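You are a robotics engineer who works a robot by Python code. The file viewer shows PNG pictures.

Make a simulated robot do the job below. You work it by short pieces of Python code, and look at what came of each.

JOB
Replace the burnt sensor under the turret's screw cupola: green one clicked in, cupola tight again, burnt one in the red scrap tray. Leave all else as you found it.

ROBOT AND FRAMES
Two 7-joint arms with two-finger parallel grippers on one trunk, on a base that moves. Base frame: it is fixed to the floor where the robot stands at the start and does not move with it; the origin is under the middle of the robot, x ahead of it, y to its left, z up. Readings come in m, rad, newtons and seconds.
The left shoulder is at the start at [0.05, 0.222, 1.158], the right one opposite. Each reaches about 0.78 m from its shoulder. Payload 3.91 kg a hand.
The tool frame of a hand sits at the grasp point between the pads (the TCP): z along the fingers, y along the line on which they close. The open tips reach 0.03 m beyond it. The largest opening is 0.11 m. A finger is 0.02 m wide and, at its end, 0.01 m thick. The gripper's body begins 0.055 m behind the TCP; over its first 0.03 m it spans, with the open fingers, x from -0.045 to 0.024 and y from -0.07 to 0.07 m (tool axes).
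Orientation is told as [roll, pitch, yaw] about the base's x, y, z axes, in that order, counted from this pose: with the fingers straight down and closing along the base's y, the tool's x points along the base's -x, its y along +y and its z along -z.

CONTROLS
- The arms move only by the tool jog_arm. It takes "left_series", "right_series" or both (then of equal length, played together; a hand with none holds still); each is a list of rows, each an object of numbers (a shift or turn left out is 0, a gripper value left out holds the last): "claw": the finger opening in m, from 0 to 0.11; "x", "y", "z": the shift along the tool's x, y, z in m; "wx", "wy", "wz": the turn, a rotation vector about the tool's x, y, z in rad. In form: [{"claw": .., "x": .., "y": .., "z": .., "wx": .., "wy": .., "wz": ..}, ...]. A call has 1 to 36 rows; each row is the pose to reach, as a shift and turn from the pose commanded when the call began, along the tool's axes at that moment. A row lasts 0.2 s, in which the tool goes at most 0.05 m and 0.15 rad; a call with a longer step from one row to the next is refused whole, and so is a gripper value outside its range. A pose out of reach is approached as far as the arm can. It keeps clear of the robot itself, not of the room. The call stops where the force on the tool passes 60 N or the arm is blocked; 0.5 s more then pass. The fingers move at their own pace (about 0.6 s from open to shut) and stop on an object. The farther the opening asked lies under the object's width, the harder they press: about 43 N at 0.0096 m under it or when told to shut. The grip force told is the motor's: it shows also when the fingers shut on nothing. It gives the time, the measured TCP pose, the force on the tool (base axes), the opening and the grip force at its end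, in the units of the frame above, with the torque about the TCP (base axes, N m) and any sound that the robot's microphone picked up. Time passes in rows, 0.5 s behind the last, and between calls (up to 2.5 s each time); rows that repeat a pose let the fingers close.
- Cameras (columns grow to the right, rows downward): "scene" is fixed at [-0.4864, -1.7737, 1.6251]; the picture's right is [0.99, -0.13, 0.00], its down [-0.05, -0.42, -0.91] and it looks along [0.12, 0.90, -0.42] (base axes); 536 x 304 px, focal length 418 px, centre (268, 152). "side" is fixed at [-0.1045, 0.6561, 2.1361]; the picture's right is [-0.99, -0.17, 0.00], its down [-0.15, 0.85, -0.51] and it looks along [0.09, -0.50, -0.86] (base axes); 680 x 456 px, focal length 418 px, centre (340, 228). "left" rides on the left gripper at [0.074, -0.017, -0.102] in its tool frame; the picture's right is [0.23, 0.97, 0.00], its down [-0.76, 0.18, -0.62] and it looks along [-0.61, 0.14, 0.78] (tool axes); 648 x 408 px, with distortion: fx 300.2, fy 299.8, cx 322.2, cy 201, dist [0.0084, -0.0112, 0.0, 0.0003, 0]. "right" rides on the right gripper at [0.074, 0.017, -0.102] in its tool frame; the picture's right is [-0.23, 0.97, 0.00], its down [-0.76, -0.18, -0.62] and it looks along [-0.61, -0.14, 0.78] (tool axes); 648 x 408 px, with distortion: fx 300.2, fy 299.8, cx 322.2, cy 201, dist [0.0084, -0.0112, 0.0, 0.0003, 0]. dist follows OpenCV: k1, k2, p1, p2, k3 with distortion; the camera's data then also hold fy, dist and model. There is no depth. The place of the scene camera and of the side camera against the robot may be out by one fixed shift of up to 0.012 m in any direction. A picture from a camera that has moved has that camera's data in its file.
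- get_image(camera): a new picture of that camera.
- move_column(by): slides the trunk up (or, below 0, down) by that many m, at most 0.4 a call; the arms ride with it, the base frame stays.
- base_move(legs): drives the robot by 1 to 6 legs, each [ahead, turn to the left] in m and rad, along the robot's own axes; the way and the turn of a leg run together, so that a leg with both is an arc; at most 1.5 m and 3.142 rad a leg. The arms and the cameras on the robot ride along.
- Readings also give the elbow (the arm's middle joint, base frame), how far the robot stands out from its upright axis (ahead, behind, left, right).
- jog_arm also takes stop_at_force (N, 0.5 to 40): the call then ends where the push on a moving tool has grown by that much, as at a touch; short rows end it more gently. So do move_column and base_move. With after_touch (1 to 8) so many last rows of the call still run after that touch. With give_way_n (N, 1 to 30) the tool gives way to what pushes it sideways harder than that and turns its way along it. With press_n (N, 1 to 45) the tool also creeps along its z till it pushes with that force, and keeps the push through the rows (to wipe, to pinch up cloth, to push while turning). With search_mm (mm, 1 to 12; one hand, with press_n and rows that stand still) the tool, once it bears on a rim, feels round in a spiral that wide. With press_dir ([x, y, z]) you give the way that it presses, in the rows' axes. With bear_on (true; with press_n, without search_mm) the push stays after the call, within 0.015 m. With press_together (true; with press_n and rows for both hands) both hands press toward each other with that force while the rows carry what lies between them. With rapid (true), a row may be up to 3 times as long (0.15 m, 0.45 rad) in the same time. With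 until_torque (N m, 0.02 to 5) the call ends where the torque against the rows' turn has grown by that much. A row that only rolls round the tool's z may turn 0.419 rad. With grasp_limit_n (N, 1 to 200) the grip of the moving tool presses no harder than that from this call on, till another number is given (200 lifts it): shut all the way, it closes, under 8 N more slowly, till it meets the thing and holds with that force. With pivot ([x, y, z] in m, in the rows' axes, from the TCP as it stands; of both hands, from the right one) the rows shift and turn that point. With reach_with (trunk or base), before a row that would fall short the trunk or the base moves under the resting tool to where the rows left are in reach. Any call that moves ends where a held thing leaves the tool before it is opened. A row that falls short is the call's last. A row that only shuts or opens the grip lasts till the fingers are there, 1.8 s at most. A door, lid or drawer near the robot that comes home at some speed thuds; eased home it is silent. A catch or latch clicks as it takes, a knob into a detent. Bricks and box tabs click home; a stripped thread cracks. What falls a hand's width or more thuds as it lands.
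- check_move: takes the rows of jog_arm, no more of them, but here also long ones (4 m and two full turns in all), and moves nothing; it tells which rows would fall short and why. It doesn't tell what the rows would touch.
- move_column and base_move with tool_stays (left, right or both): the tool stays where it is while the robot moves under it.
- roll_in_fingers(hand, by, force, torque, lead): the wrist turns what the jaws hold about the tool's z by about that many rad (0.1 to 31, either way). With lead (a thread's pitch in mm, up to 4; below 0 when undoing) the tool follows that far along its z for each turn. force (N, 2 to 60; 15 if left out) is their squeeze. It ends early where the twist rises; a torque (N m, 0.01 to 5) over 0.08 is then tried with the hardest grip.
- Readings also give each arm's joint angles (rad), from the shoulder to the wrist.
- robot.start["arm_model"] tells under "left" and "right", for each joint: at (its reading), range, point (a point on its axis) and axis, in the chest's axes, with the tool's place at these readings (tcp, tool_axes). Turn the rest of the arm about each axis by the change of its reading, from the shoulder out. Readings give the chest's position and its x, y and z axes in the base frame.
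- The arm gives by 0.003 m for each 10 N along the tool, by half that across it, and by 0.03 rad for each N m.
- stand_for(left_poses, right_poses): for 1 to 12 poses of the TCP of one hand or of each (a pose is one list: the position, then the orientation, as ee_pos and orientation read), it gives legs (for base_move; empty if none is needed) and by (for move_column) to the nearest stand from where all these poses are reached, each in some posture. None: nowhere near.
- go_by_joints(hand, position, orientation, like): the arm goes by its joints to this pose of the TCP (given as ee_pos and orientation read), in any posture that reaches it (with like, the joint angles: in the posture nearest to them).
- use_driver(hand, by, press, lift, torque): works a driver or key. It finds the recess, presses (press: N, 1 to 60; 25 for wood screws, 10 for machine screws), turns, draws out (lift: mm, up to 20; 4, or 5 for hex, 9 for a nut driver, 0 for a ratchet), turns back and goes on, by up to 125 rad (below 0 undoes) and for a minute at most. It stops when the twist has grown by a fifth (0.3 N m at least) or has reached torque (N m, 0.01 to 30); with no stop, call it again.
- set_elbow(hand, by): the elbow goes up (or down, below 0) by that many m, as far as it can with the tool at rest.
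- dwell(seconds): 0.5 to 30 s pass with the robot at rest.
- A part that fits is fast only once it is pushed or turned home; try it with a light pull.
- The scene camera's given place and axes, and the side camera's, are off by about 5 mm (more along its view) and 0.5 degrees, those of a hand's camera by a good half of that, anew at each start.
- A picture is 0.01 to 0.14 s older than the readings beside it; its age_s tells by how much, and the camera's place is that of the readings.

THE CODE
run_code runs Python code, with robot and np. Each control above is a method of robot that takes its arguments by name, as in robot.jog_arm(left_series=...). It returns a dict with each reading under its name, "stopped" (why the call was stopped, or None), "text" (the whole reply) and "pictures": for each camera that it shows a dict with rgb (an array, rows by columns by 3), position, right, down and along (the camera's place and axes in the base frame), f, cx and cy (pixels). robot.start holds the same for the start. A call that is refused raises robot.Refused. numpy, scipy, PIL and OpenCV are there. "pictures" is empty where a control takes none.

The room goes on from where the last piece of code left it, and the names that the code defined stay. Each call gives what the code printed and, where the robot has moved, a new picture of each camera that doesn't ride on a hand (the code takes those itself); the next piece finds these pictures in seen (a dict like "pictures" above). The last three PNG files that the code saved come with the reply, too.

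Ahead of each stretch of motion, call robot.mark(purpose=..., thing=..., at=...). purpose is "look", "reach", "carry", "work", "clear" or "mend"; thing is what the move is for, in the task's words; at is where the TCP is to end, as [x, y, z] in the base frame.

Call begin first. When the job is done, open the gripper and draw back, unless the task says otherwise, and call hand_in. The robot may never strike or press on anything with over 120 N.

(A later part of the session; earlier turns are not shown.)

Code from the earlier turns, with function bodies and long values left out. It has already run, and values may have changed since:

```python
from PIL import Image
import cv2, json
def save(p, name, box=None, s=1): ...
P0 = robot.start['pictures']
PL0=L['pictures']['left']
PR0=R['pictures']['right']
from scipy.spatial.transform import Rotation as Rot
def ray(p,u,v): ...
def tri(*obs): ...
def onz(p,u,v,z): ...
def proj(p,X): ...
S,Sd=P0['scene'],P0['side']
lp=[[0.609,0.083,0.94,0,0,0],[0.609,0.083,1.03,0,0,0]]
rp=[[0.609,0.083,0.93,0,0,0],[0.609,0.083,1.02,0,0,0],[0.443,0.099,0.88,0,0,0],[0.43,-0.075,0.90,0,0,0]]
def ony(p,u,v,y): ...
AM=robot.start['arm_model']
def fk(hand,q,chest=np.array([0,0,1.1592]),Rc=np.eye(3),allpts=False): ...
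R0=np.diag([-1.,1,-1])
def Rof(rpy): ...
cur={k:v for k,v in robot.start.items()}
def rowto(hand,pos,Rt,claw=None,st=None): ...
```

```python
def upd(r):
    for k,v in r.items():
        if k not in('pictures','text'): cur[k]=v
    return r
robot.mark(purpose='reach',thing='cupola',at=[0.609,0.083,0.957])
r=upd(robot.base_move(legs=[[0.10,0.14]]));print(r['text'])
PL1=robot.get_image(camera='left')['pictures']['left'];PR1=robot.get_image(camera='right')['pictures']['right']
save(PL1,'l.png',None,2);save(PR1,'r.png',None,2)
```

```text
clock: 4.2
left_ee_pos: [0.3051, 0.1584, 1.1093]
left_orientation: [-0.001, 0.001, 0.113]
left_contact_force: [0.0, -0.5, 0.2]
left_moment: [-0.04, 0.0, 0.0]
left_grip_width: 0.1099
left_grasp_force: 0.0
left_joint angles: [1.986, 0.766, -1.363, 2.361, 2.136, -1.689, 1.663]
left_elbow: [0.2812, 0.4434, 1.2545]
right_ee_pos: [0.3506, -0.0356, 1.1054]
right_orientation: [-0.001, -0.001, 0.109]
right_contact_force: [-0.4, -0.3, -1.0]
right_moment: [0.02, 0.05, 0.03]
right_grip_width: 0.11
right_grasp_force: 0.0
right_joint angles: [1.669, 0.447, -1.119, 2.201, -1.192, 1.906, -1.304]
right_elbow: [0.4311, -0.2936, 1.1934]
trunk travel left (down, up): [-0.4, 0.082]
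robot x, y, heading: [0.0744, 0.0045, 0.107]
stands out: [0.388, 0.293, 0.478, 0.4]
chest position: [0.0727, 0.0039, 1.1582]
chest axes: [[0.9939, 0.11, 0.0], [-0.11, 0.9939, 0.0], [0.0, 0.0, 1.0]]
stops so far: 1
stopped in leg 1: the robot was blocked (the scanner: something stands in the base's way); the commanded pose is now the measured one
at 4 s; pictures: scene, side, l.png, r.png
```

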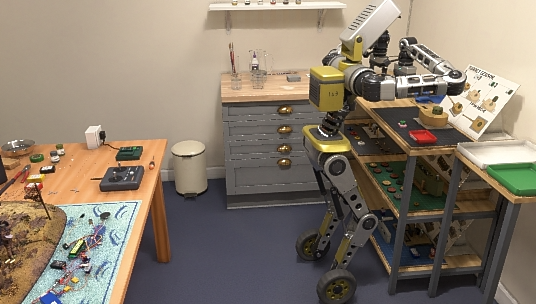

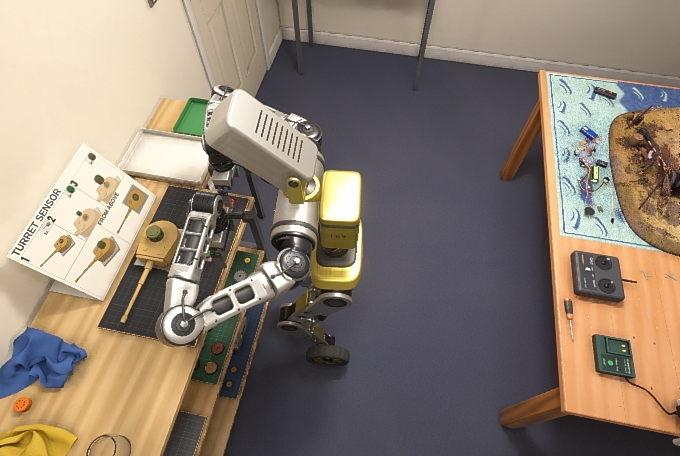

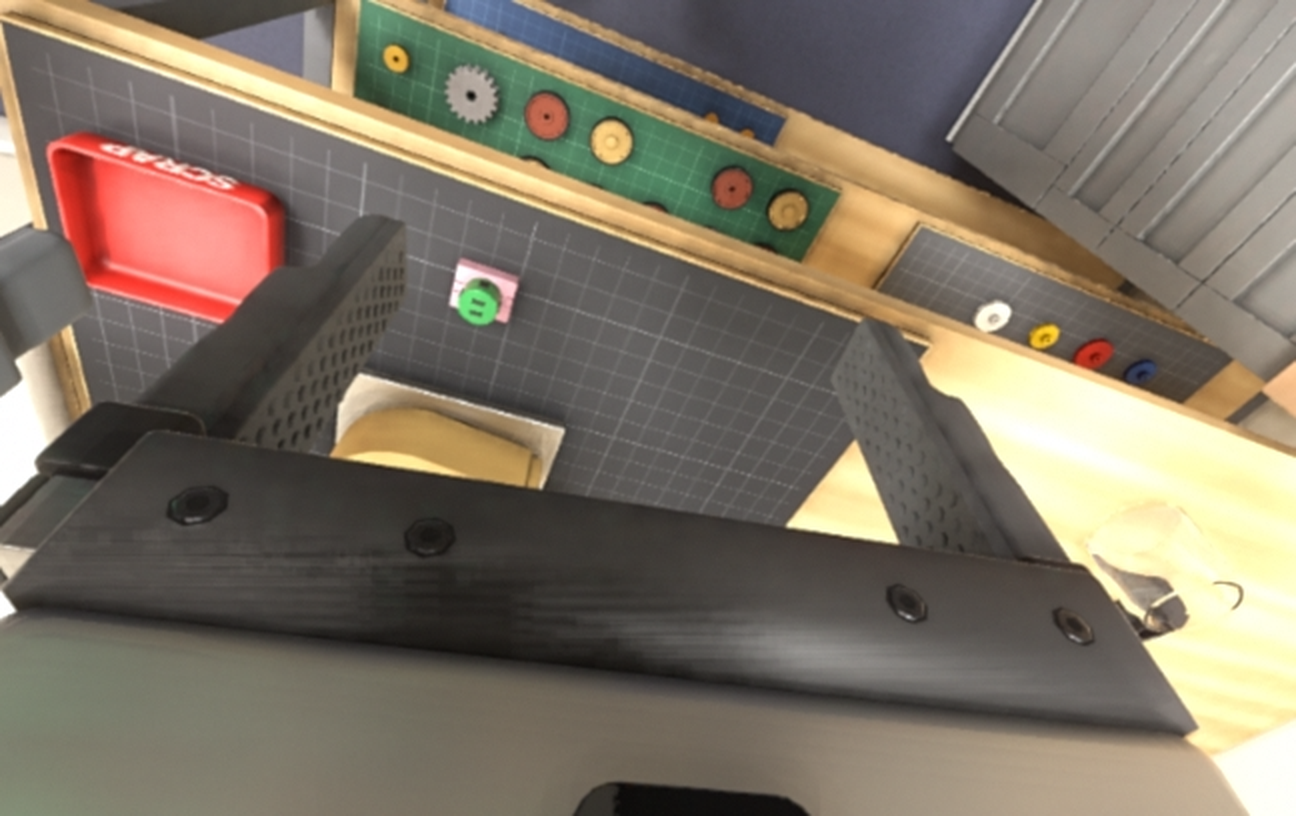

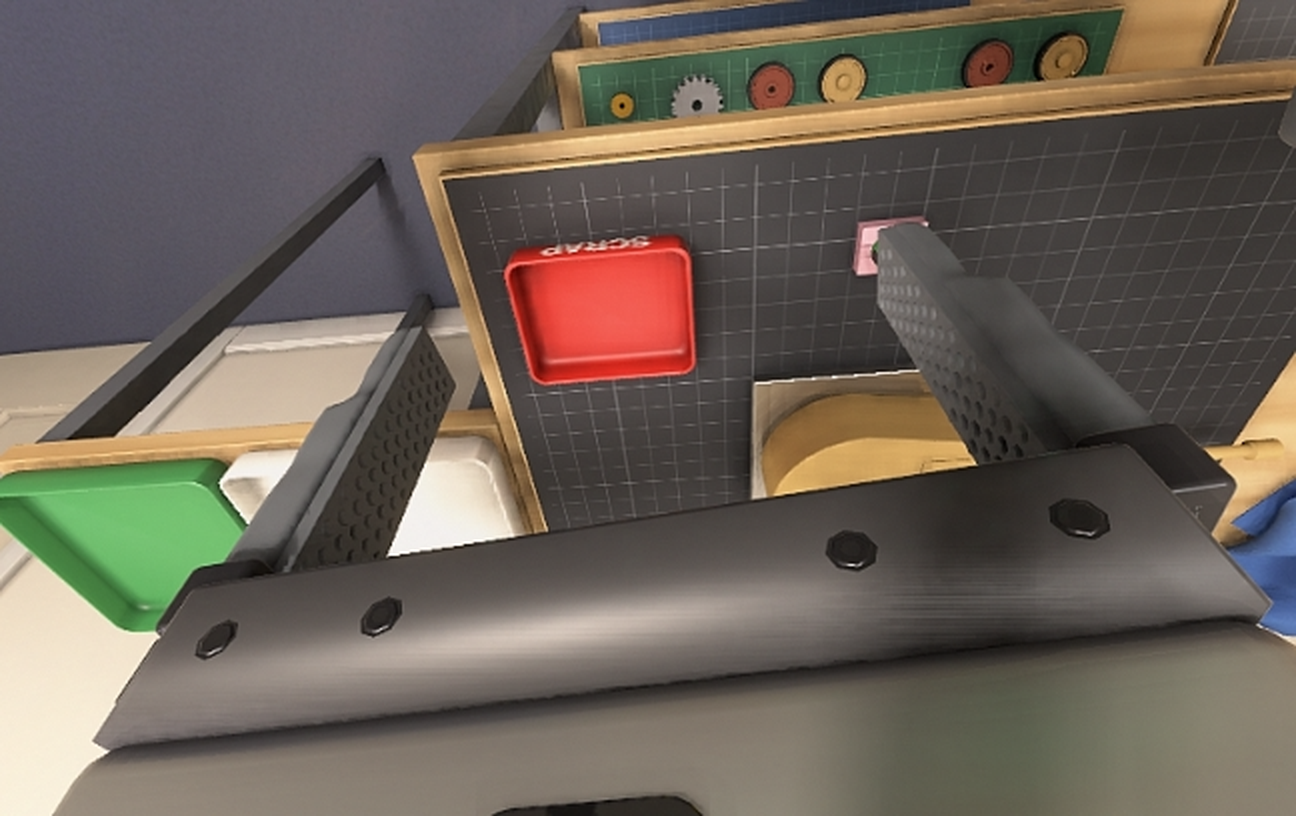

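```python
from scipy.interpolate import PchipInterpolator
def Ry(yaw): return Rof([0,0,yaw])
def plan(hand,wps,claw=None,vmax=0.035,wmax=0.12,n=None,claw_span=(0,1),hold=0):
    # wps: list of (pos,R); smooth path from the present pose
    p0=np.array(cur[hand+'_ee_pos']);Rc=Rof(cur[hand+'_orientation'])
    pts=[np.zeros(6)]
    for p,Rt in wps:
        pts.append(np.r_[Rc.T@(np.array(p)-p0),Rot.from_matrix(Rc.T@Rt).as_rotvec()])
    pts=np.array(pts)
    seg=np.maximum(np.linalg.norm(np.diff(pts[:,:3],axis=0),axis=1)/vmax,np.linalg.norm(np.diff(pts[:,3:],axis=0),axis=1)/wmax)
    s=np.r_[0,np.cumsum(np.maximum(seg,1e-3))]
    f=PchipInterpolator(s,pts) if len(pts)>2 else (lambda t: np.outer(t/s[-1],pts[1]))
    N=n or max(2,int(np.ceil(s[-1]*1.25))+1)
    while True:
        t=np.arange(1,N+1)/N
        a=0.25
        u=np.where(t<a,t*t/(2*a*(1-a)),np.where(t>1-a,1-(1-t)**2/(2*a*(1-a)),(t-a/2)/(1-a)))
        Q=f(u*s[-1]);D=np.diff(np.vstack([np.zeros(6),Q]),axis=0)
        if np.linalg.norm(D[:,:3],axis=1).max()<0.049 and np.linalg.norm(D[:,3:],axis=1).max()<0.147: break
        N+=1
    rows=[]
    c0=cur[hand+'_grip_width']
    for i,q in enumerate(Q):
        r=dict(zip(('x','y','z','wx','wy','wz'),map(float,q)))
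        if claw is not None and t[i]>claw_span[0]: r['claw']=float(claw)
        rows.append(r)
    return rows+[dict(rows[-1]) for _ in range(hold)]
def show(r,hands=('left','right')):
    for ln in r['text'].split('\n'):
        if ln.startswith(('stands out','chest axes','trunk travel')): continue
        if any(ln.startswith(h+'_') for h in ('left','right') if h not in hands): continue
        print(ln)
def pic(h): return robot.get_image(camera=h)['pictures'][h]
rows=plan('left',[([0.600,0.088,1.03],Ry(-0.5))],claw=0.085)
print(len(rows),robot.check_move(left_series=rows)['text'])
robot.mark(purpose='reach',thing='cupola',at=[0.609,0.083,0.957])
r=upd(robot.jog_arm(left_series=rows));show(r)
PL2=pic('left');save(PL2,'l.png',None,2)
```

```text
13 every row is in reach
clock: 7.2
left_ee_pos: [0.598, 0.0886, 1.0296]
left_orientation: [0.002, -0.001, -0.499]
left_contact_force: [0.6, 0.0, -0.4]
left_moment: [0.0, 0.01, -0.04]
left_grip_width: 0.0852
left_grasp_force: 0.1
left_joint angles: [1.674, 0.147, -1.534, 1.077, 1.634, -1.663, 0.326]
left_elbow: [0.3911, 0.2852, 1.188]
right_ee_pos: [0.3506, -0.0355, 1.1054]
right_orientation: [-0.001, -0.001, 0.109]
right_contact_force: [0.4, -0.6, 0.9]
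right_moment: [0.0, -0.02, 0.01]
right_grip_width: 0.11
right_grasp_force: 0.1
right_joint angles: [1.663, 0.447, -1.122, 2.204, -1.197, 1.904, -1.304]
right_elbow: [0.4317, -0.2941, 1.1941]
left joints allow a turn about the tool's z of: [3.316, -2.618]
robot x, y, heading: [0.0744, 0.0045, 0.107]
chest position: [0.0737, 0.0037, 1.1596]
stops so far: 1
at 7 s; pictures: scene, side, l.png
```

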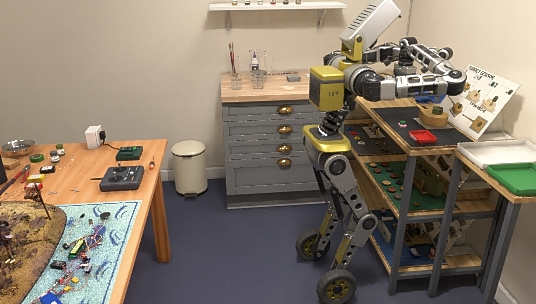

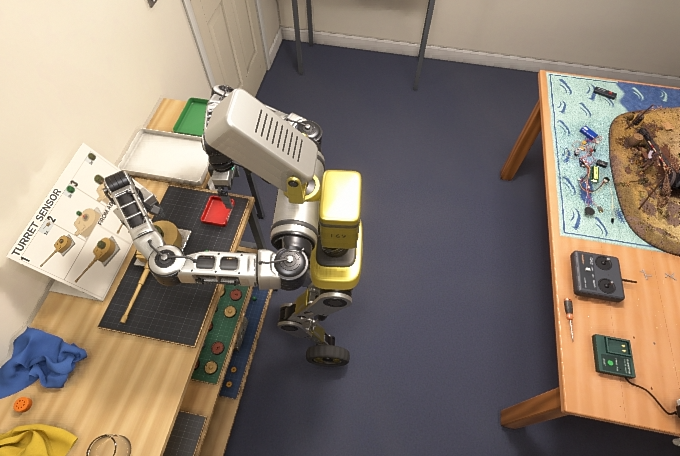

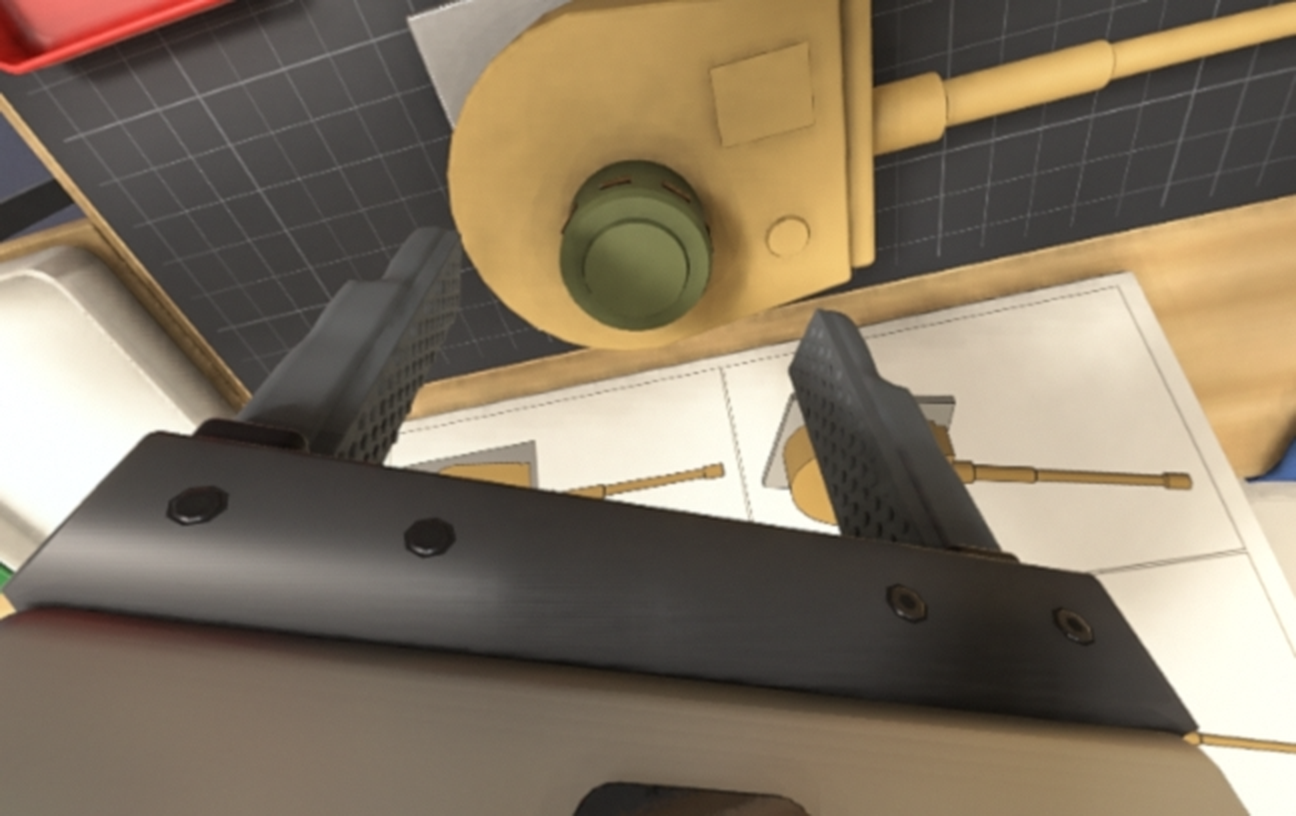

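```python
from PIL import ImageDraw
def circ(c,r,n=72):
    t=np.linspace(0,2*np.pi,n+1);return np.c_[c[0]+r*np.cos(t),c[1]+r*np.sin(t),np.full(n+1,c[2])]
def overlay(p,curves,name,box,s):
    im=Image.fromarray(p['rgb']).crop(box);im=im.resize((im.width*s,im.height*s),Image.BICUBIC);d=ImageDraw.Draw(im)
    for C,col in curves:
        uv=(proj(p,C)+0.5-np.array(box[:2]))*s
        if len(uv)==1: d.ellipse([uv[0,0]-3,uv[0,1]-3,uv[0,0]+3,uv[0,1]+3],fill=col)
        else:
            for q in uv: d.ellipse([q[0]-1,q[1]-1,q[0]+1,q[1]+1],fill=col)
    im.save(name)
save(PL2,'a.png',(260,65,380,185),8)
print(tri((PL2,318,135),(Sd,155,231.3),(S,437.9,107.4)))
save(Sd,'b.png',(135,215,175,255),20)
save(S,'c.png',(415,95,455,135),20)
```

```text
(array([0.6091, 0.0832, 0.9552]), [0.0005, 0.0007, 0.0003])
at 7 s; pictures: a.png, b.png, c.png
```

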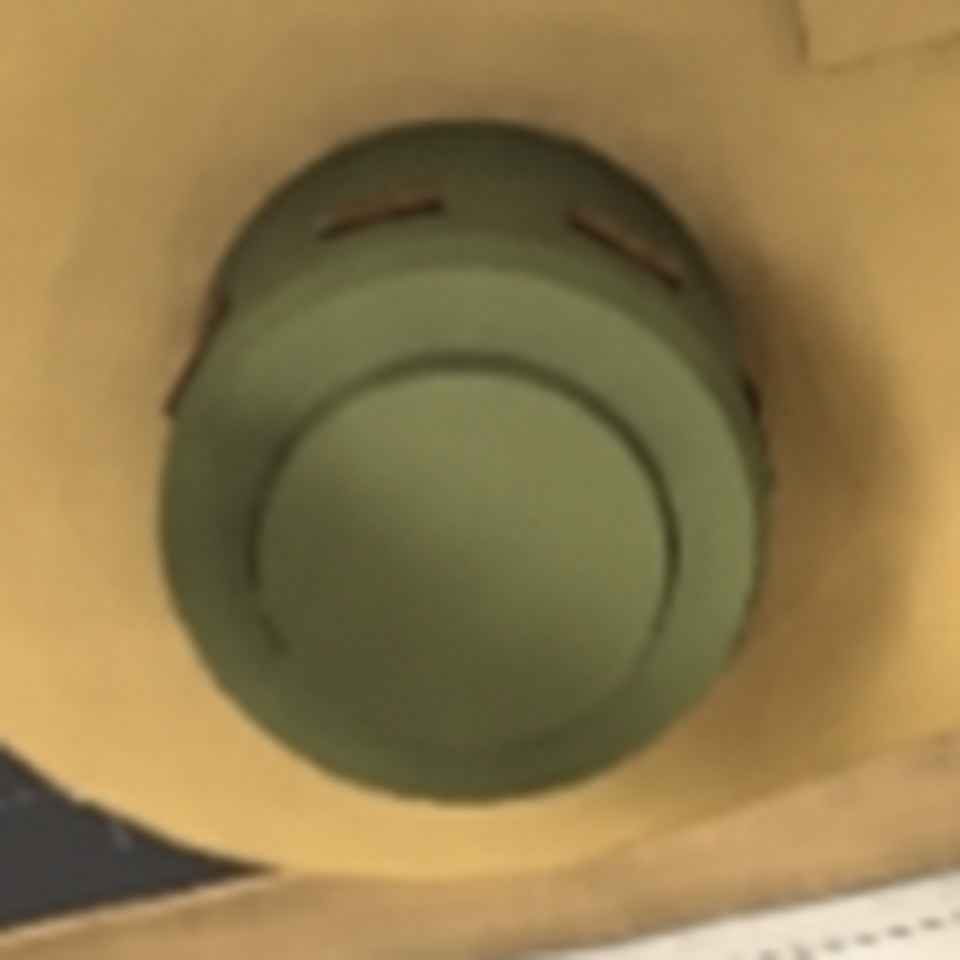

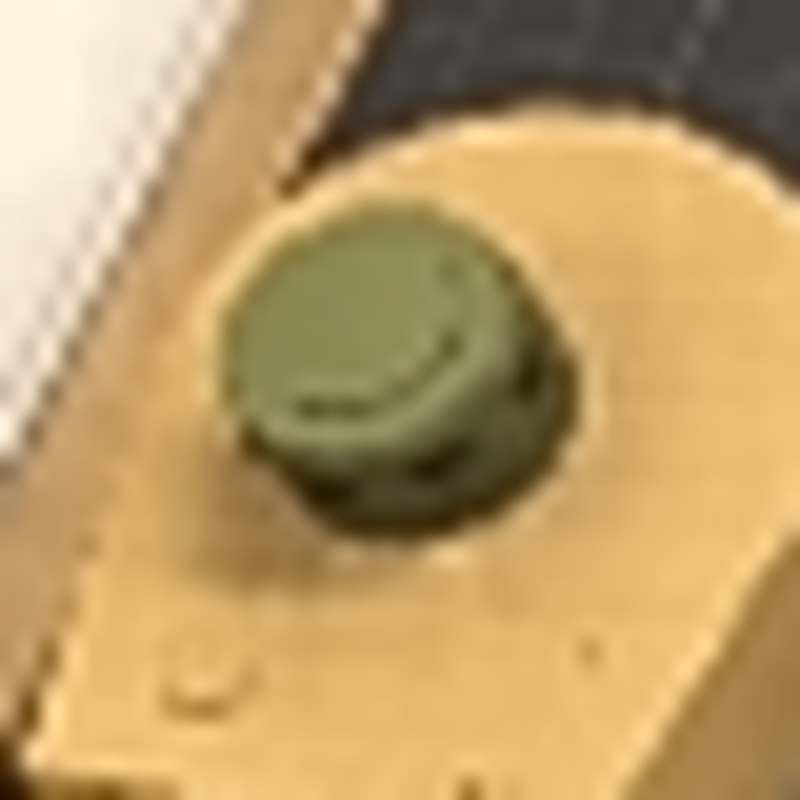

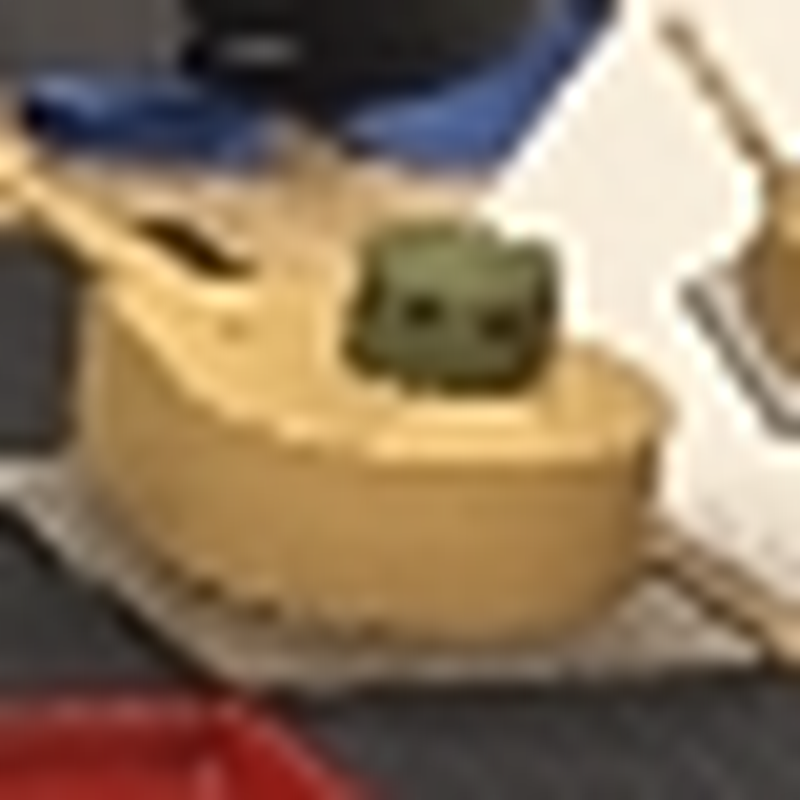

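```python
from scipy.optimize import least_squares
def fitcirc(p,pts,z):
    X=np.array([onz(p,u,v,z) for u,v in pts])[:,:2]
    A=np.c_[2*X,np.ones(len(X))];s=np.linalg.lstsq(A,(X**2).sum(1),rcond=None)[0]
    r=np.sqrt(s[2]+s[0]**2+s[1]**2)
    return s[:2].round(4),round(r,4),round(float(np.std(np.linalg.norm(X-s[:2],axis=1))),5)
def px(pts,box,s): return [(box[0]+u/s-0.5,box[1]+v/s-0.5) for u,v in pts]
bx=(260,65,380,185)
hatch=px([(465,372),(600,425),(668,550),(630,670),(465,748),(285,650),(260,550),(320,425)],bx,8)
bot=px([(465,120),(350,148),(250,240),(600,160),(700,270)],bx,8)
sh=px([(160,520),(210,665),(330,772),(465,803),(620,760),(735,640),(768,520),(465,232),(300,290),(640,290)],bx,8)
for z in (0.952,0.955,0.958):print('hatch',z,fitcirc(PL2,hatch,z))
for z in (0.945,0.948,0.951):print('shoulder',z,fitcirc(PL2,sh,z))
for z in (0.915,0.92,0.925,0.93):print('bottom',z,fitcirc(PL2,bot,z))
print('vent',tri((PL2,787/2,236/2),(Sd,135+208/20-.5,215+680/20-.5)))
c=[0.609,0.0835]
cv=[(circ(c+[0.956],0.017),'red'),(circ(c+[0.950],0.025),'cyan'),(circ(c+[0.922],0.025),'blue')]
overlay(PL2,cv,'a.png',bx,8);overlay(S,cv,'c.png',(415,95,455,135),20)
```

```text
hatch 0.952 (array([0.6114, 0.0826]), np.float64(0.0168), 8e-05)
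hatch 0.955 (array([0.61 , 0.083]), np.float64(0.0165), 8e-05)
hatch 0.958 (array([0.6086, 0.0834]), np.float64(0.0162), 8e-05)
shoulder 0.945 (array([0.6122, 0.0824]), np.float64(0.0256), 0.00029)
shoulder 0.948 (array([0.6108, 0.0828]), np.float64(0.0252), 0.00029)
shoulder 0.951 (array([0.6095, 0.0833]), np.float64(0.0248), 0.00028)
bottom 0.915 (array([0.6105, 0.0829]), np.float64(0.0237), 7e-05)
bottom 0.92 (array([0.6086, 0.0835]), np.float64(0.0232), 7e-05)
bottom 0.925 (array([0.6066, 0.0841]), np.float64(0.0226), 7e-05)
bottom 0.93 (array([0.6047, 0.0847]), np.float64(0.0221), 7e-05)
vent (array([0.6283, 0.1364, 0.9271]), [0.0034, 0.0034])
at 7 s; pictures: a.png, c.png
```

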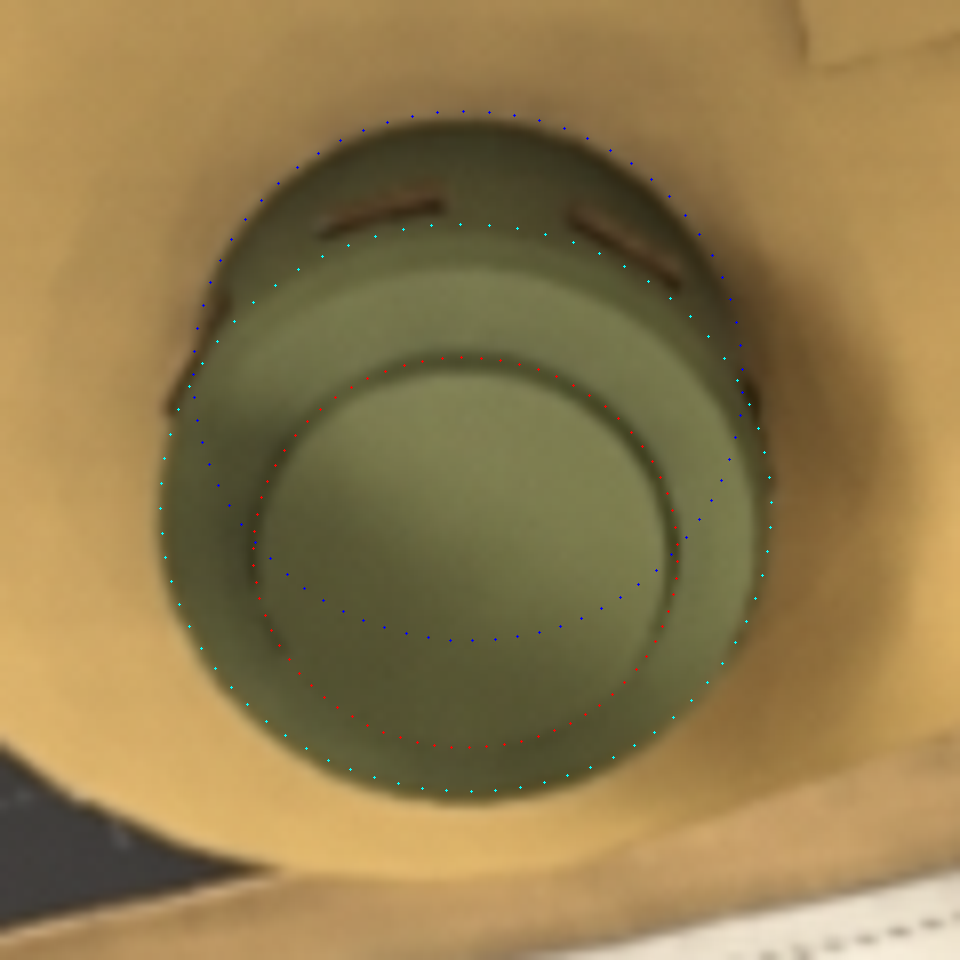

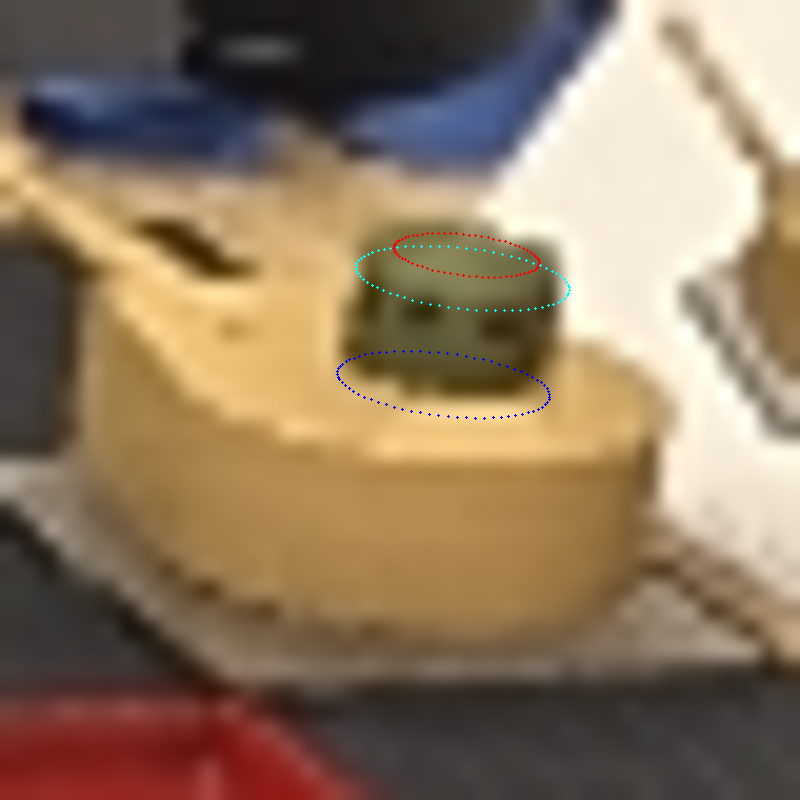

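```python
rows=plan('left',[([0.6085,0.0835,0.995],Ry(-0.5)),([0.6095,0.083,0.9615],Ry(-0.5))],claw=0.066,vmax=0.02)
r=upd(robot.jog_arm(left_series=rows,stop_at_force=8));show(r,('left',))
PL3=pic('left');save(PL3,'l.png',None,2)
c=[0.6095,0.083]
cv=[(circ(c+[0.955],0.0165),'red'),(circ(c+[0.950],0.025),'cyan'),(circ(c+[0.924],0.025),'blue')]
overlay(PL3,cv,'a.png',(240,110,400,260),6)
```

```text
clock: 10.5
left_ee_pos: [0.6125, 0.0839, 0.961]
left_orientation: [0.004, -0.004, -0.498]
left_contact_force: [-0.2, 0.2, -0.3]
left_moment: [-0.01, 0.02, 0.01]
left_grip_width: 0.0658
left_grasp_force: 0.0
left_joint angles: [1.58, 0.098, -1.611, 0.991, 1.597, -1.543, 0.284]
left_elbow: [0.3938, 0.2707, 1.1591]
left joints allow a turn about the tool's z of: [3.142, -2.618]
robot x, y, heading: [0.0744, 0.0045, 0.107]
chest position: [0.0723, 0.004, 1.1557]
stops so far: 1
at 11 s; pictures: scene, side, l.png, a.png
```

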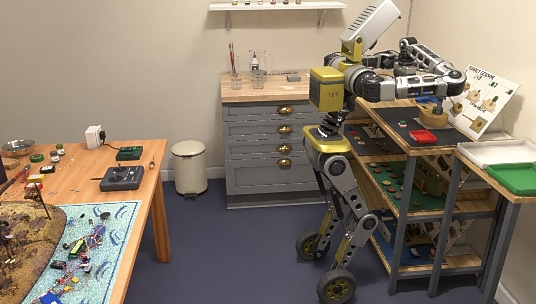

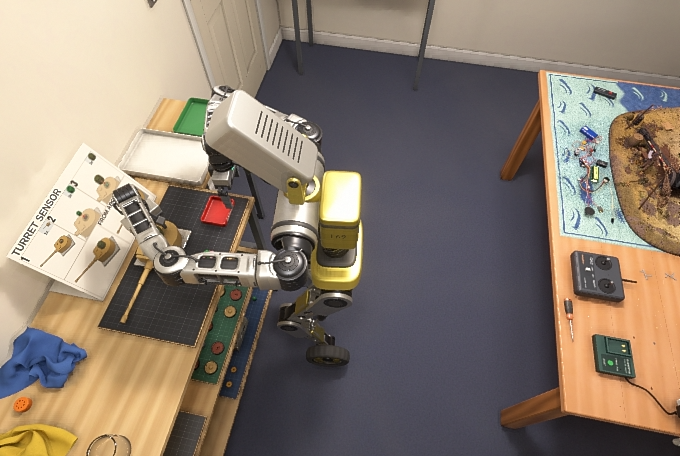

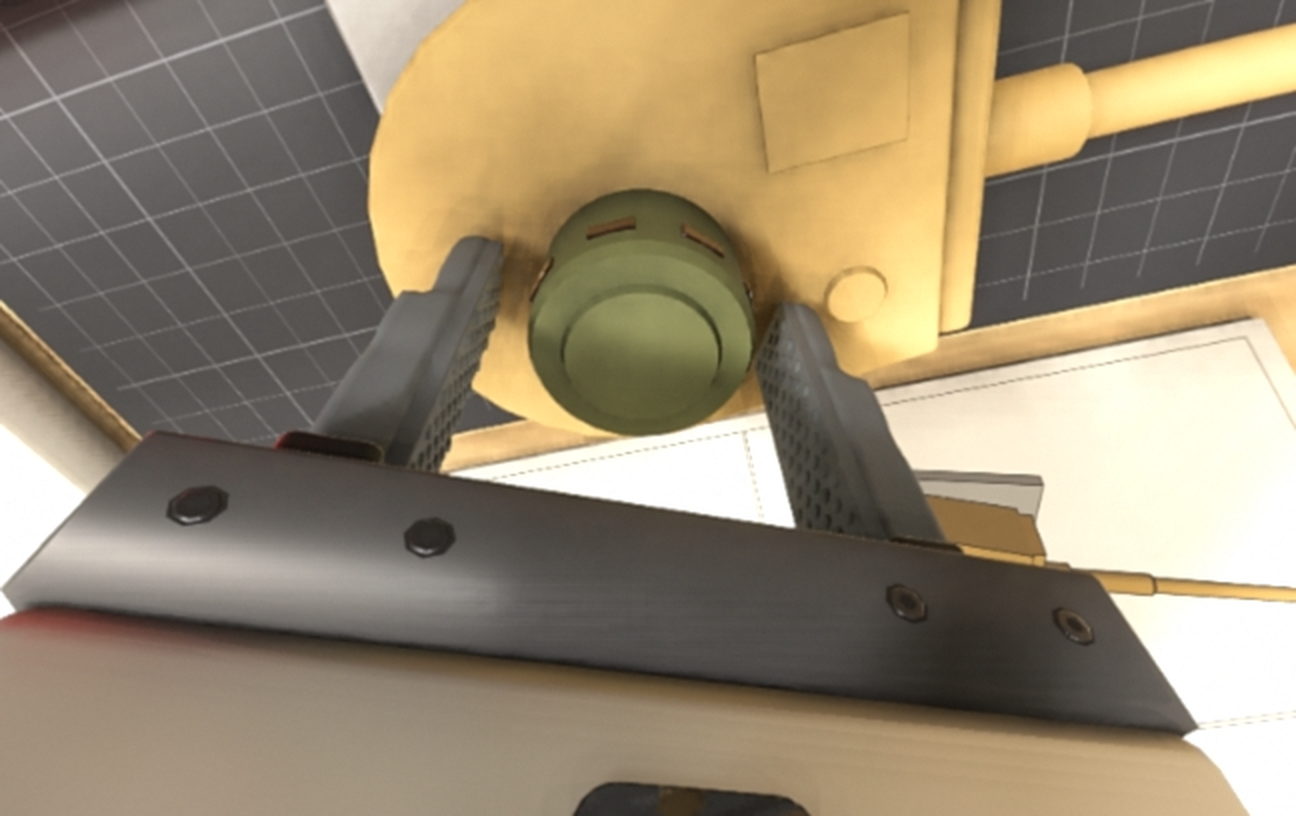

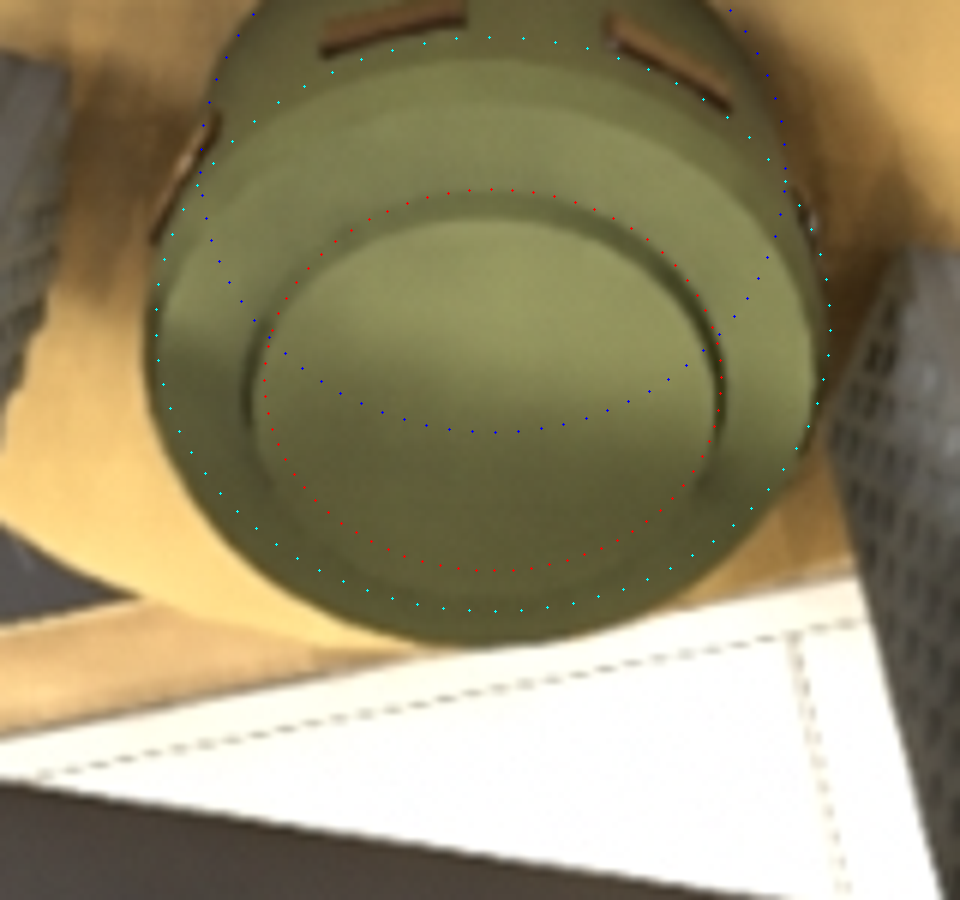

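```python
def mount(p,st,h):
    Rt=Rof(st[h+'_orientation']);t=np.array(st[h+'_ee_pos'])
    return Rt.T@(p['position']-t),Rt.T@p['right'],Rt.T@p['down'],Rt.T@p['along']
print(mount(PL3,cur,'left'));print(mount(PL0,robot.start,'left'));print(mount(PR0,robot.start,'right'));print(mount(PR1,cur,'right'))
MT={'left':mount(PL0,robot.start,'left'),'right':mount(PR0,robot.start,'right')}
def atpose(p,h,pos,Rt,M=None):
    m=M or MT[h];q=dict(p);q['position']=np.array(pos)+Rt@m[0];q['right']=Rt@m[1];q['down']=Rt@m[2];q['along']=Rt@m[3];return q
def intool(p,h,M=None): return atpose(p,h,[0,0,0],np.eye(3),M)
T3=intool(PL3,'left');T2=intool(PL2,'left')
bx3=(240,110,400,260)
hatch3=px([(485,220),(600,245),(690,315),(717,400),(700,485),(255,410),(290,305),(380,240),(285,520)],bx3,6)
sh3=px([(480,60),(330,95),(640,90),(145,330),(190,485),(320,610),(490,645),(670,605),(785,485),(820,350)],bx3,6)
for z in (0.003,0.006,0.009):print('hatch',z,fitcirc(T3,hatch3,z),fitcirc(T2,hatch,z+0.0681))
for z in (0.009,0.012,0.015):print('sh',z,fitcirc(T3,sh3,z),fitcirc(T2,sh,z+0.0681))
def fingers(w):
    out=[]
    for s in(-1,1):
        c=np.array([[0.01,s*w/2,-0.02],[0.01,s*w/2,0.03],[-0.01,s*w/2,0.03],[-0.01,s*w/2,-0.02]])
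        out.append((np.vstack([np.linspace(c[i],c[i+1],15) for i in range(3)]),'red'))
    return out
overlay(T3,fingers(0.066),'a.png',(190,100,450,280),5)
overlay(intool(PR1,'right'),fingers(0.11),'b.png',(160,90,520,280),4)
```

```text
(array([ 0.07295768, -0.01830758, -0.10316671]), array([0.22695046, 0.9738778 , 0.0016877 ]), array([-0.76207611,  0.17872313, -0.62234678]), array([-0.60639247,  0.13988842,  0.78279764]))
(array([ 0.07353425, -0.01705297, -0.1025    ]), array([2.25852146e-01, 9.74153652e-01, 8.00000000e-04]), array([-0.76225608,  0.17727584, -0.6225    ]), array([-0.60668119,  0.13998692,  0.7826    ]))
(array([ 0.07458276,  0.01737558, -0.10098267]), array([-2.27373987e-01,  9.73874526e-01, -9.26126099e-04]), array([-0.76252112, -0.17864092, -0.62177895]), array([-0.6056605 , -0.14058896,  0.7831598 ]))
(array([ 0.07397304,  0.01796396, -0.10139204]), array([-0.22316939,  0.97480636, -0.00205164]), array([-0.76385181, -0.17619045, -0.62096058]), array([-0.60561563, -0.13710121,  0.7838435 ]))
hatch 0.003 (array([ 0.0022, -0.0014]), np.float64(0.0166), 0.00018) (array([-0.0105, -0.0008]), np.float64(0.016), 7e-05)
hatch 0.006 (array([ 0.0002, -0.001 ]), np.float64(0.0171), 0.00019) (array([-0.012 , -0.0005]), np.float64(0.0163), 7e-05)
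hatch 0.009 (array([-0.0019, -0.0006]), np.float64(0.0175), 0.00019) (array([-0.0135, -0.0002]), np.float64(0.0166), 7e-05)
sh 0.009 (array([ 0.0017, -0.0013]), np.float64(0.0251), 0.00043) (array([-0.0109, -0.0007]), np.float64(0.0244), 0.00029)
sh 0.012 (array([-0.0002, -0.0009]), np.float64(0.0258), 0.00044) (array([-0.0123, -0.0004]), np.float64(0.0248), 0.00029)
sh 0.015 (array([-0.0021, -0.0005]), np.float64(0.0265), 0.00045) (array([-0.0137, -0.0002]), np.float64(0.0252), 0.00029)
at 11 s; pictures: a.png, b.png
```

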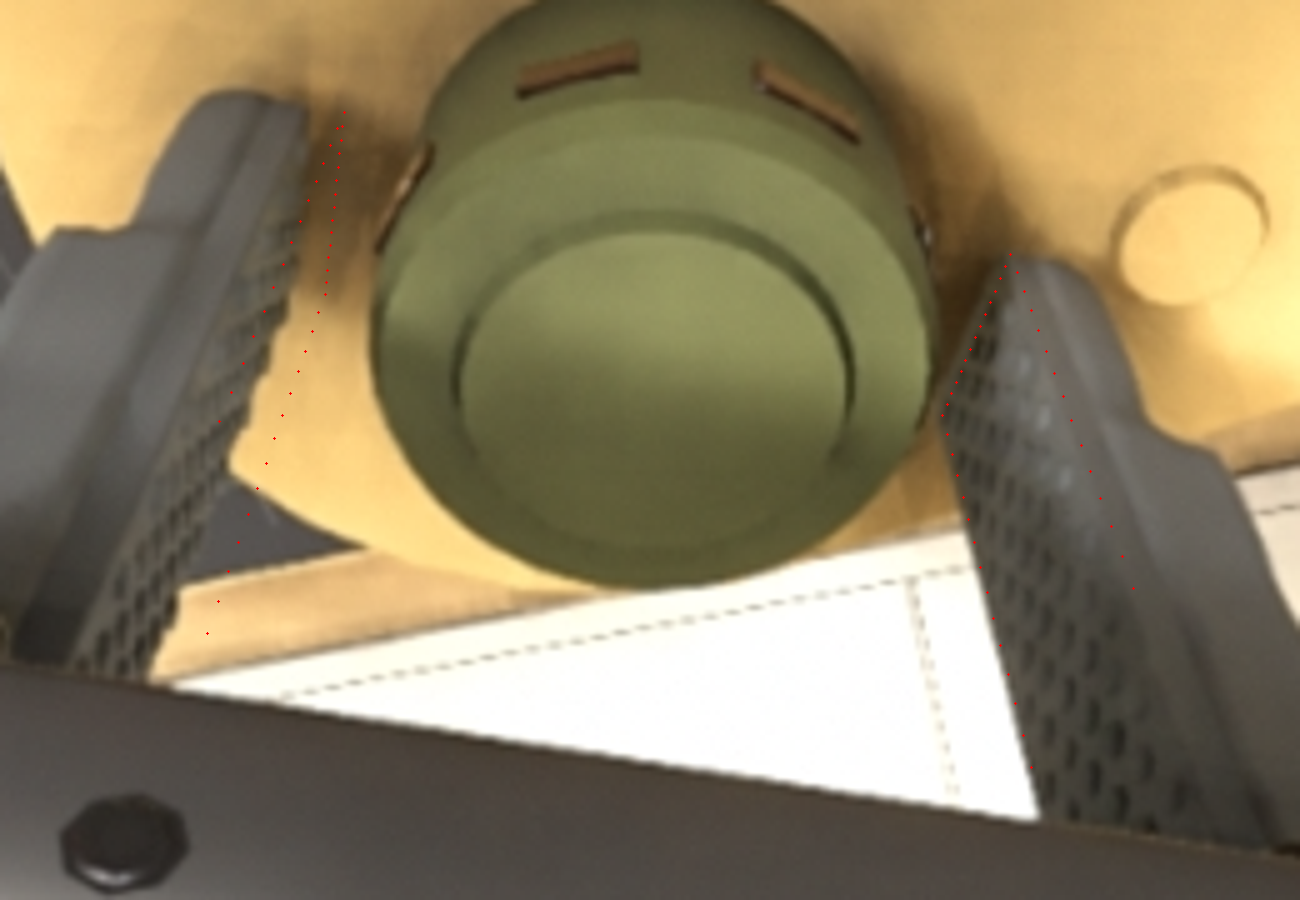

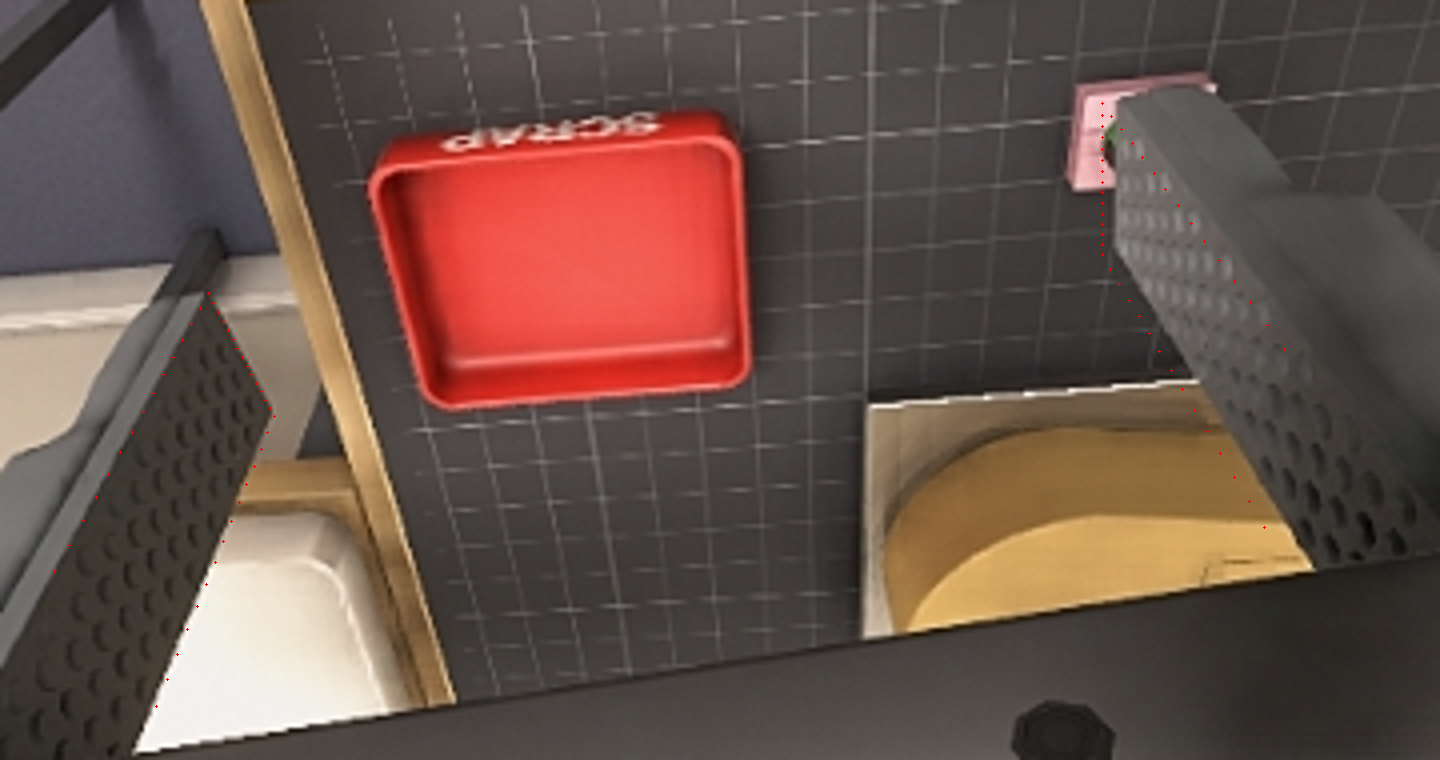

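```python
save(PL2,'a.png',(280,10,440,140),8);save(PL3,'b.png',(280,0,480,170),6)
```

```text
at 11 s; pictures: a.png, b.png
```

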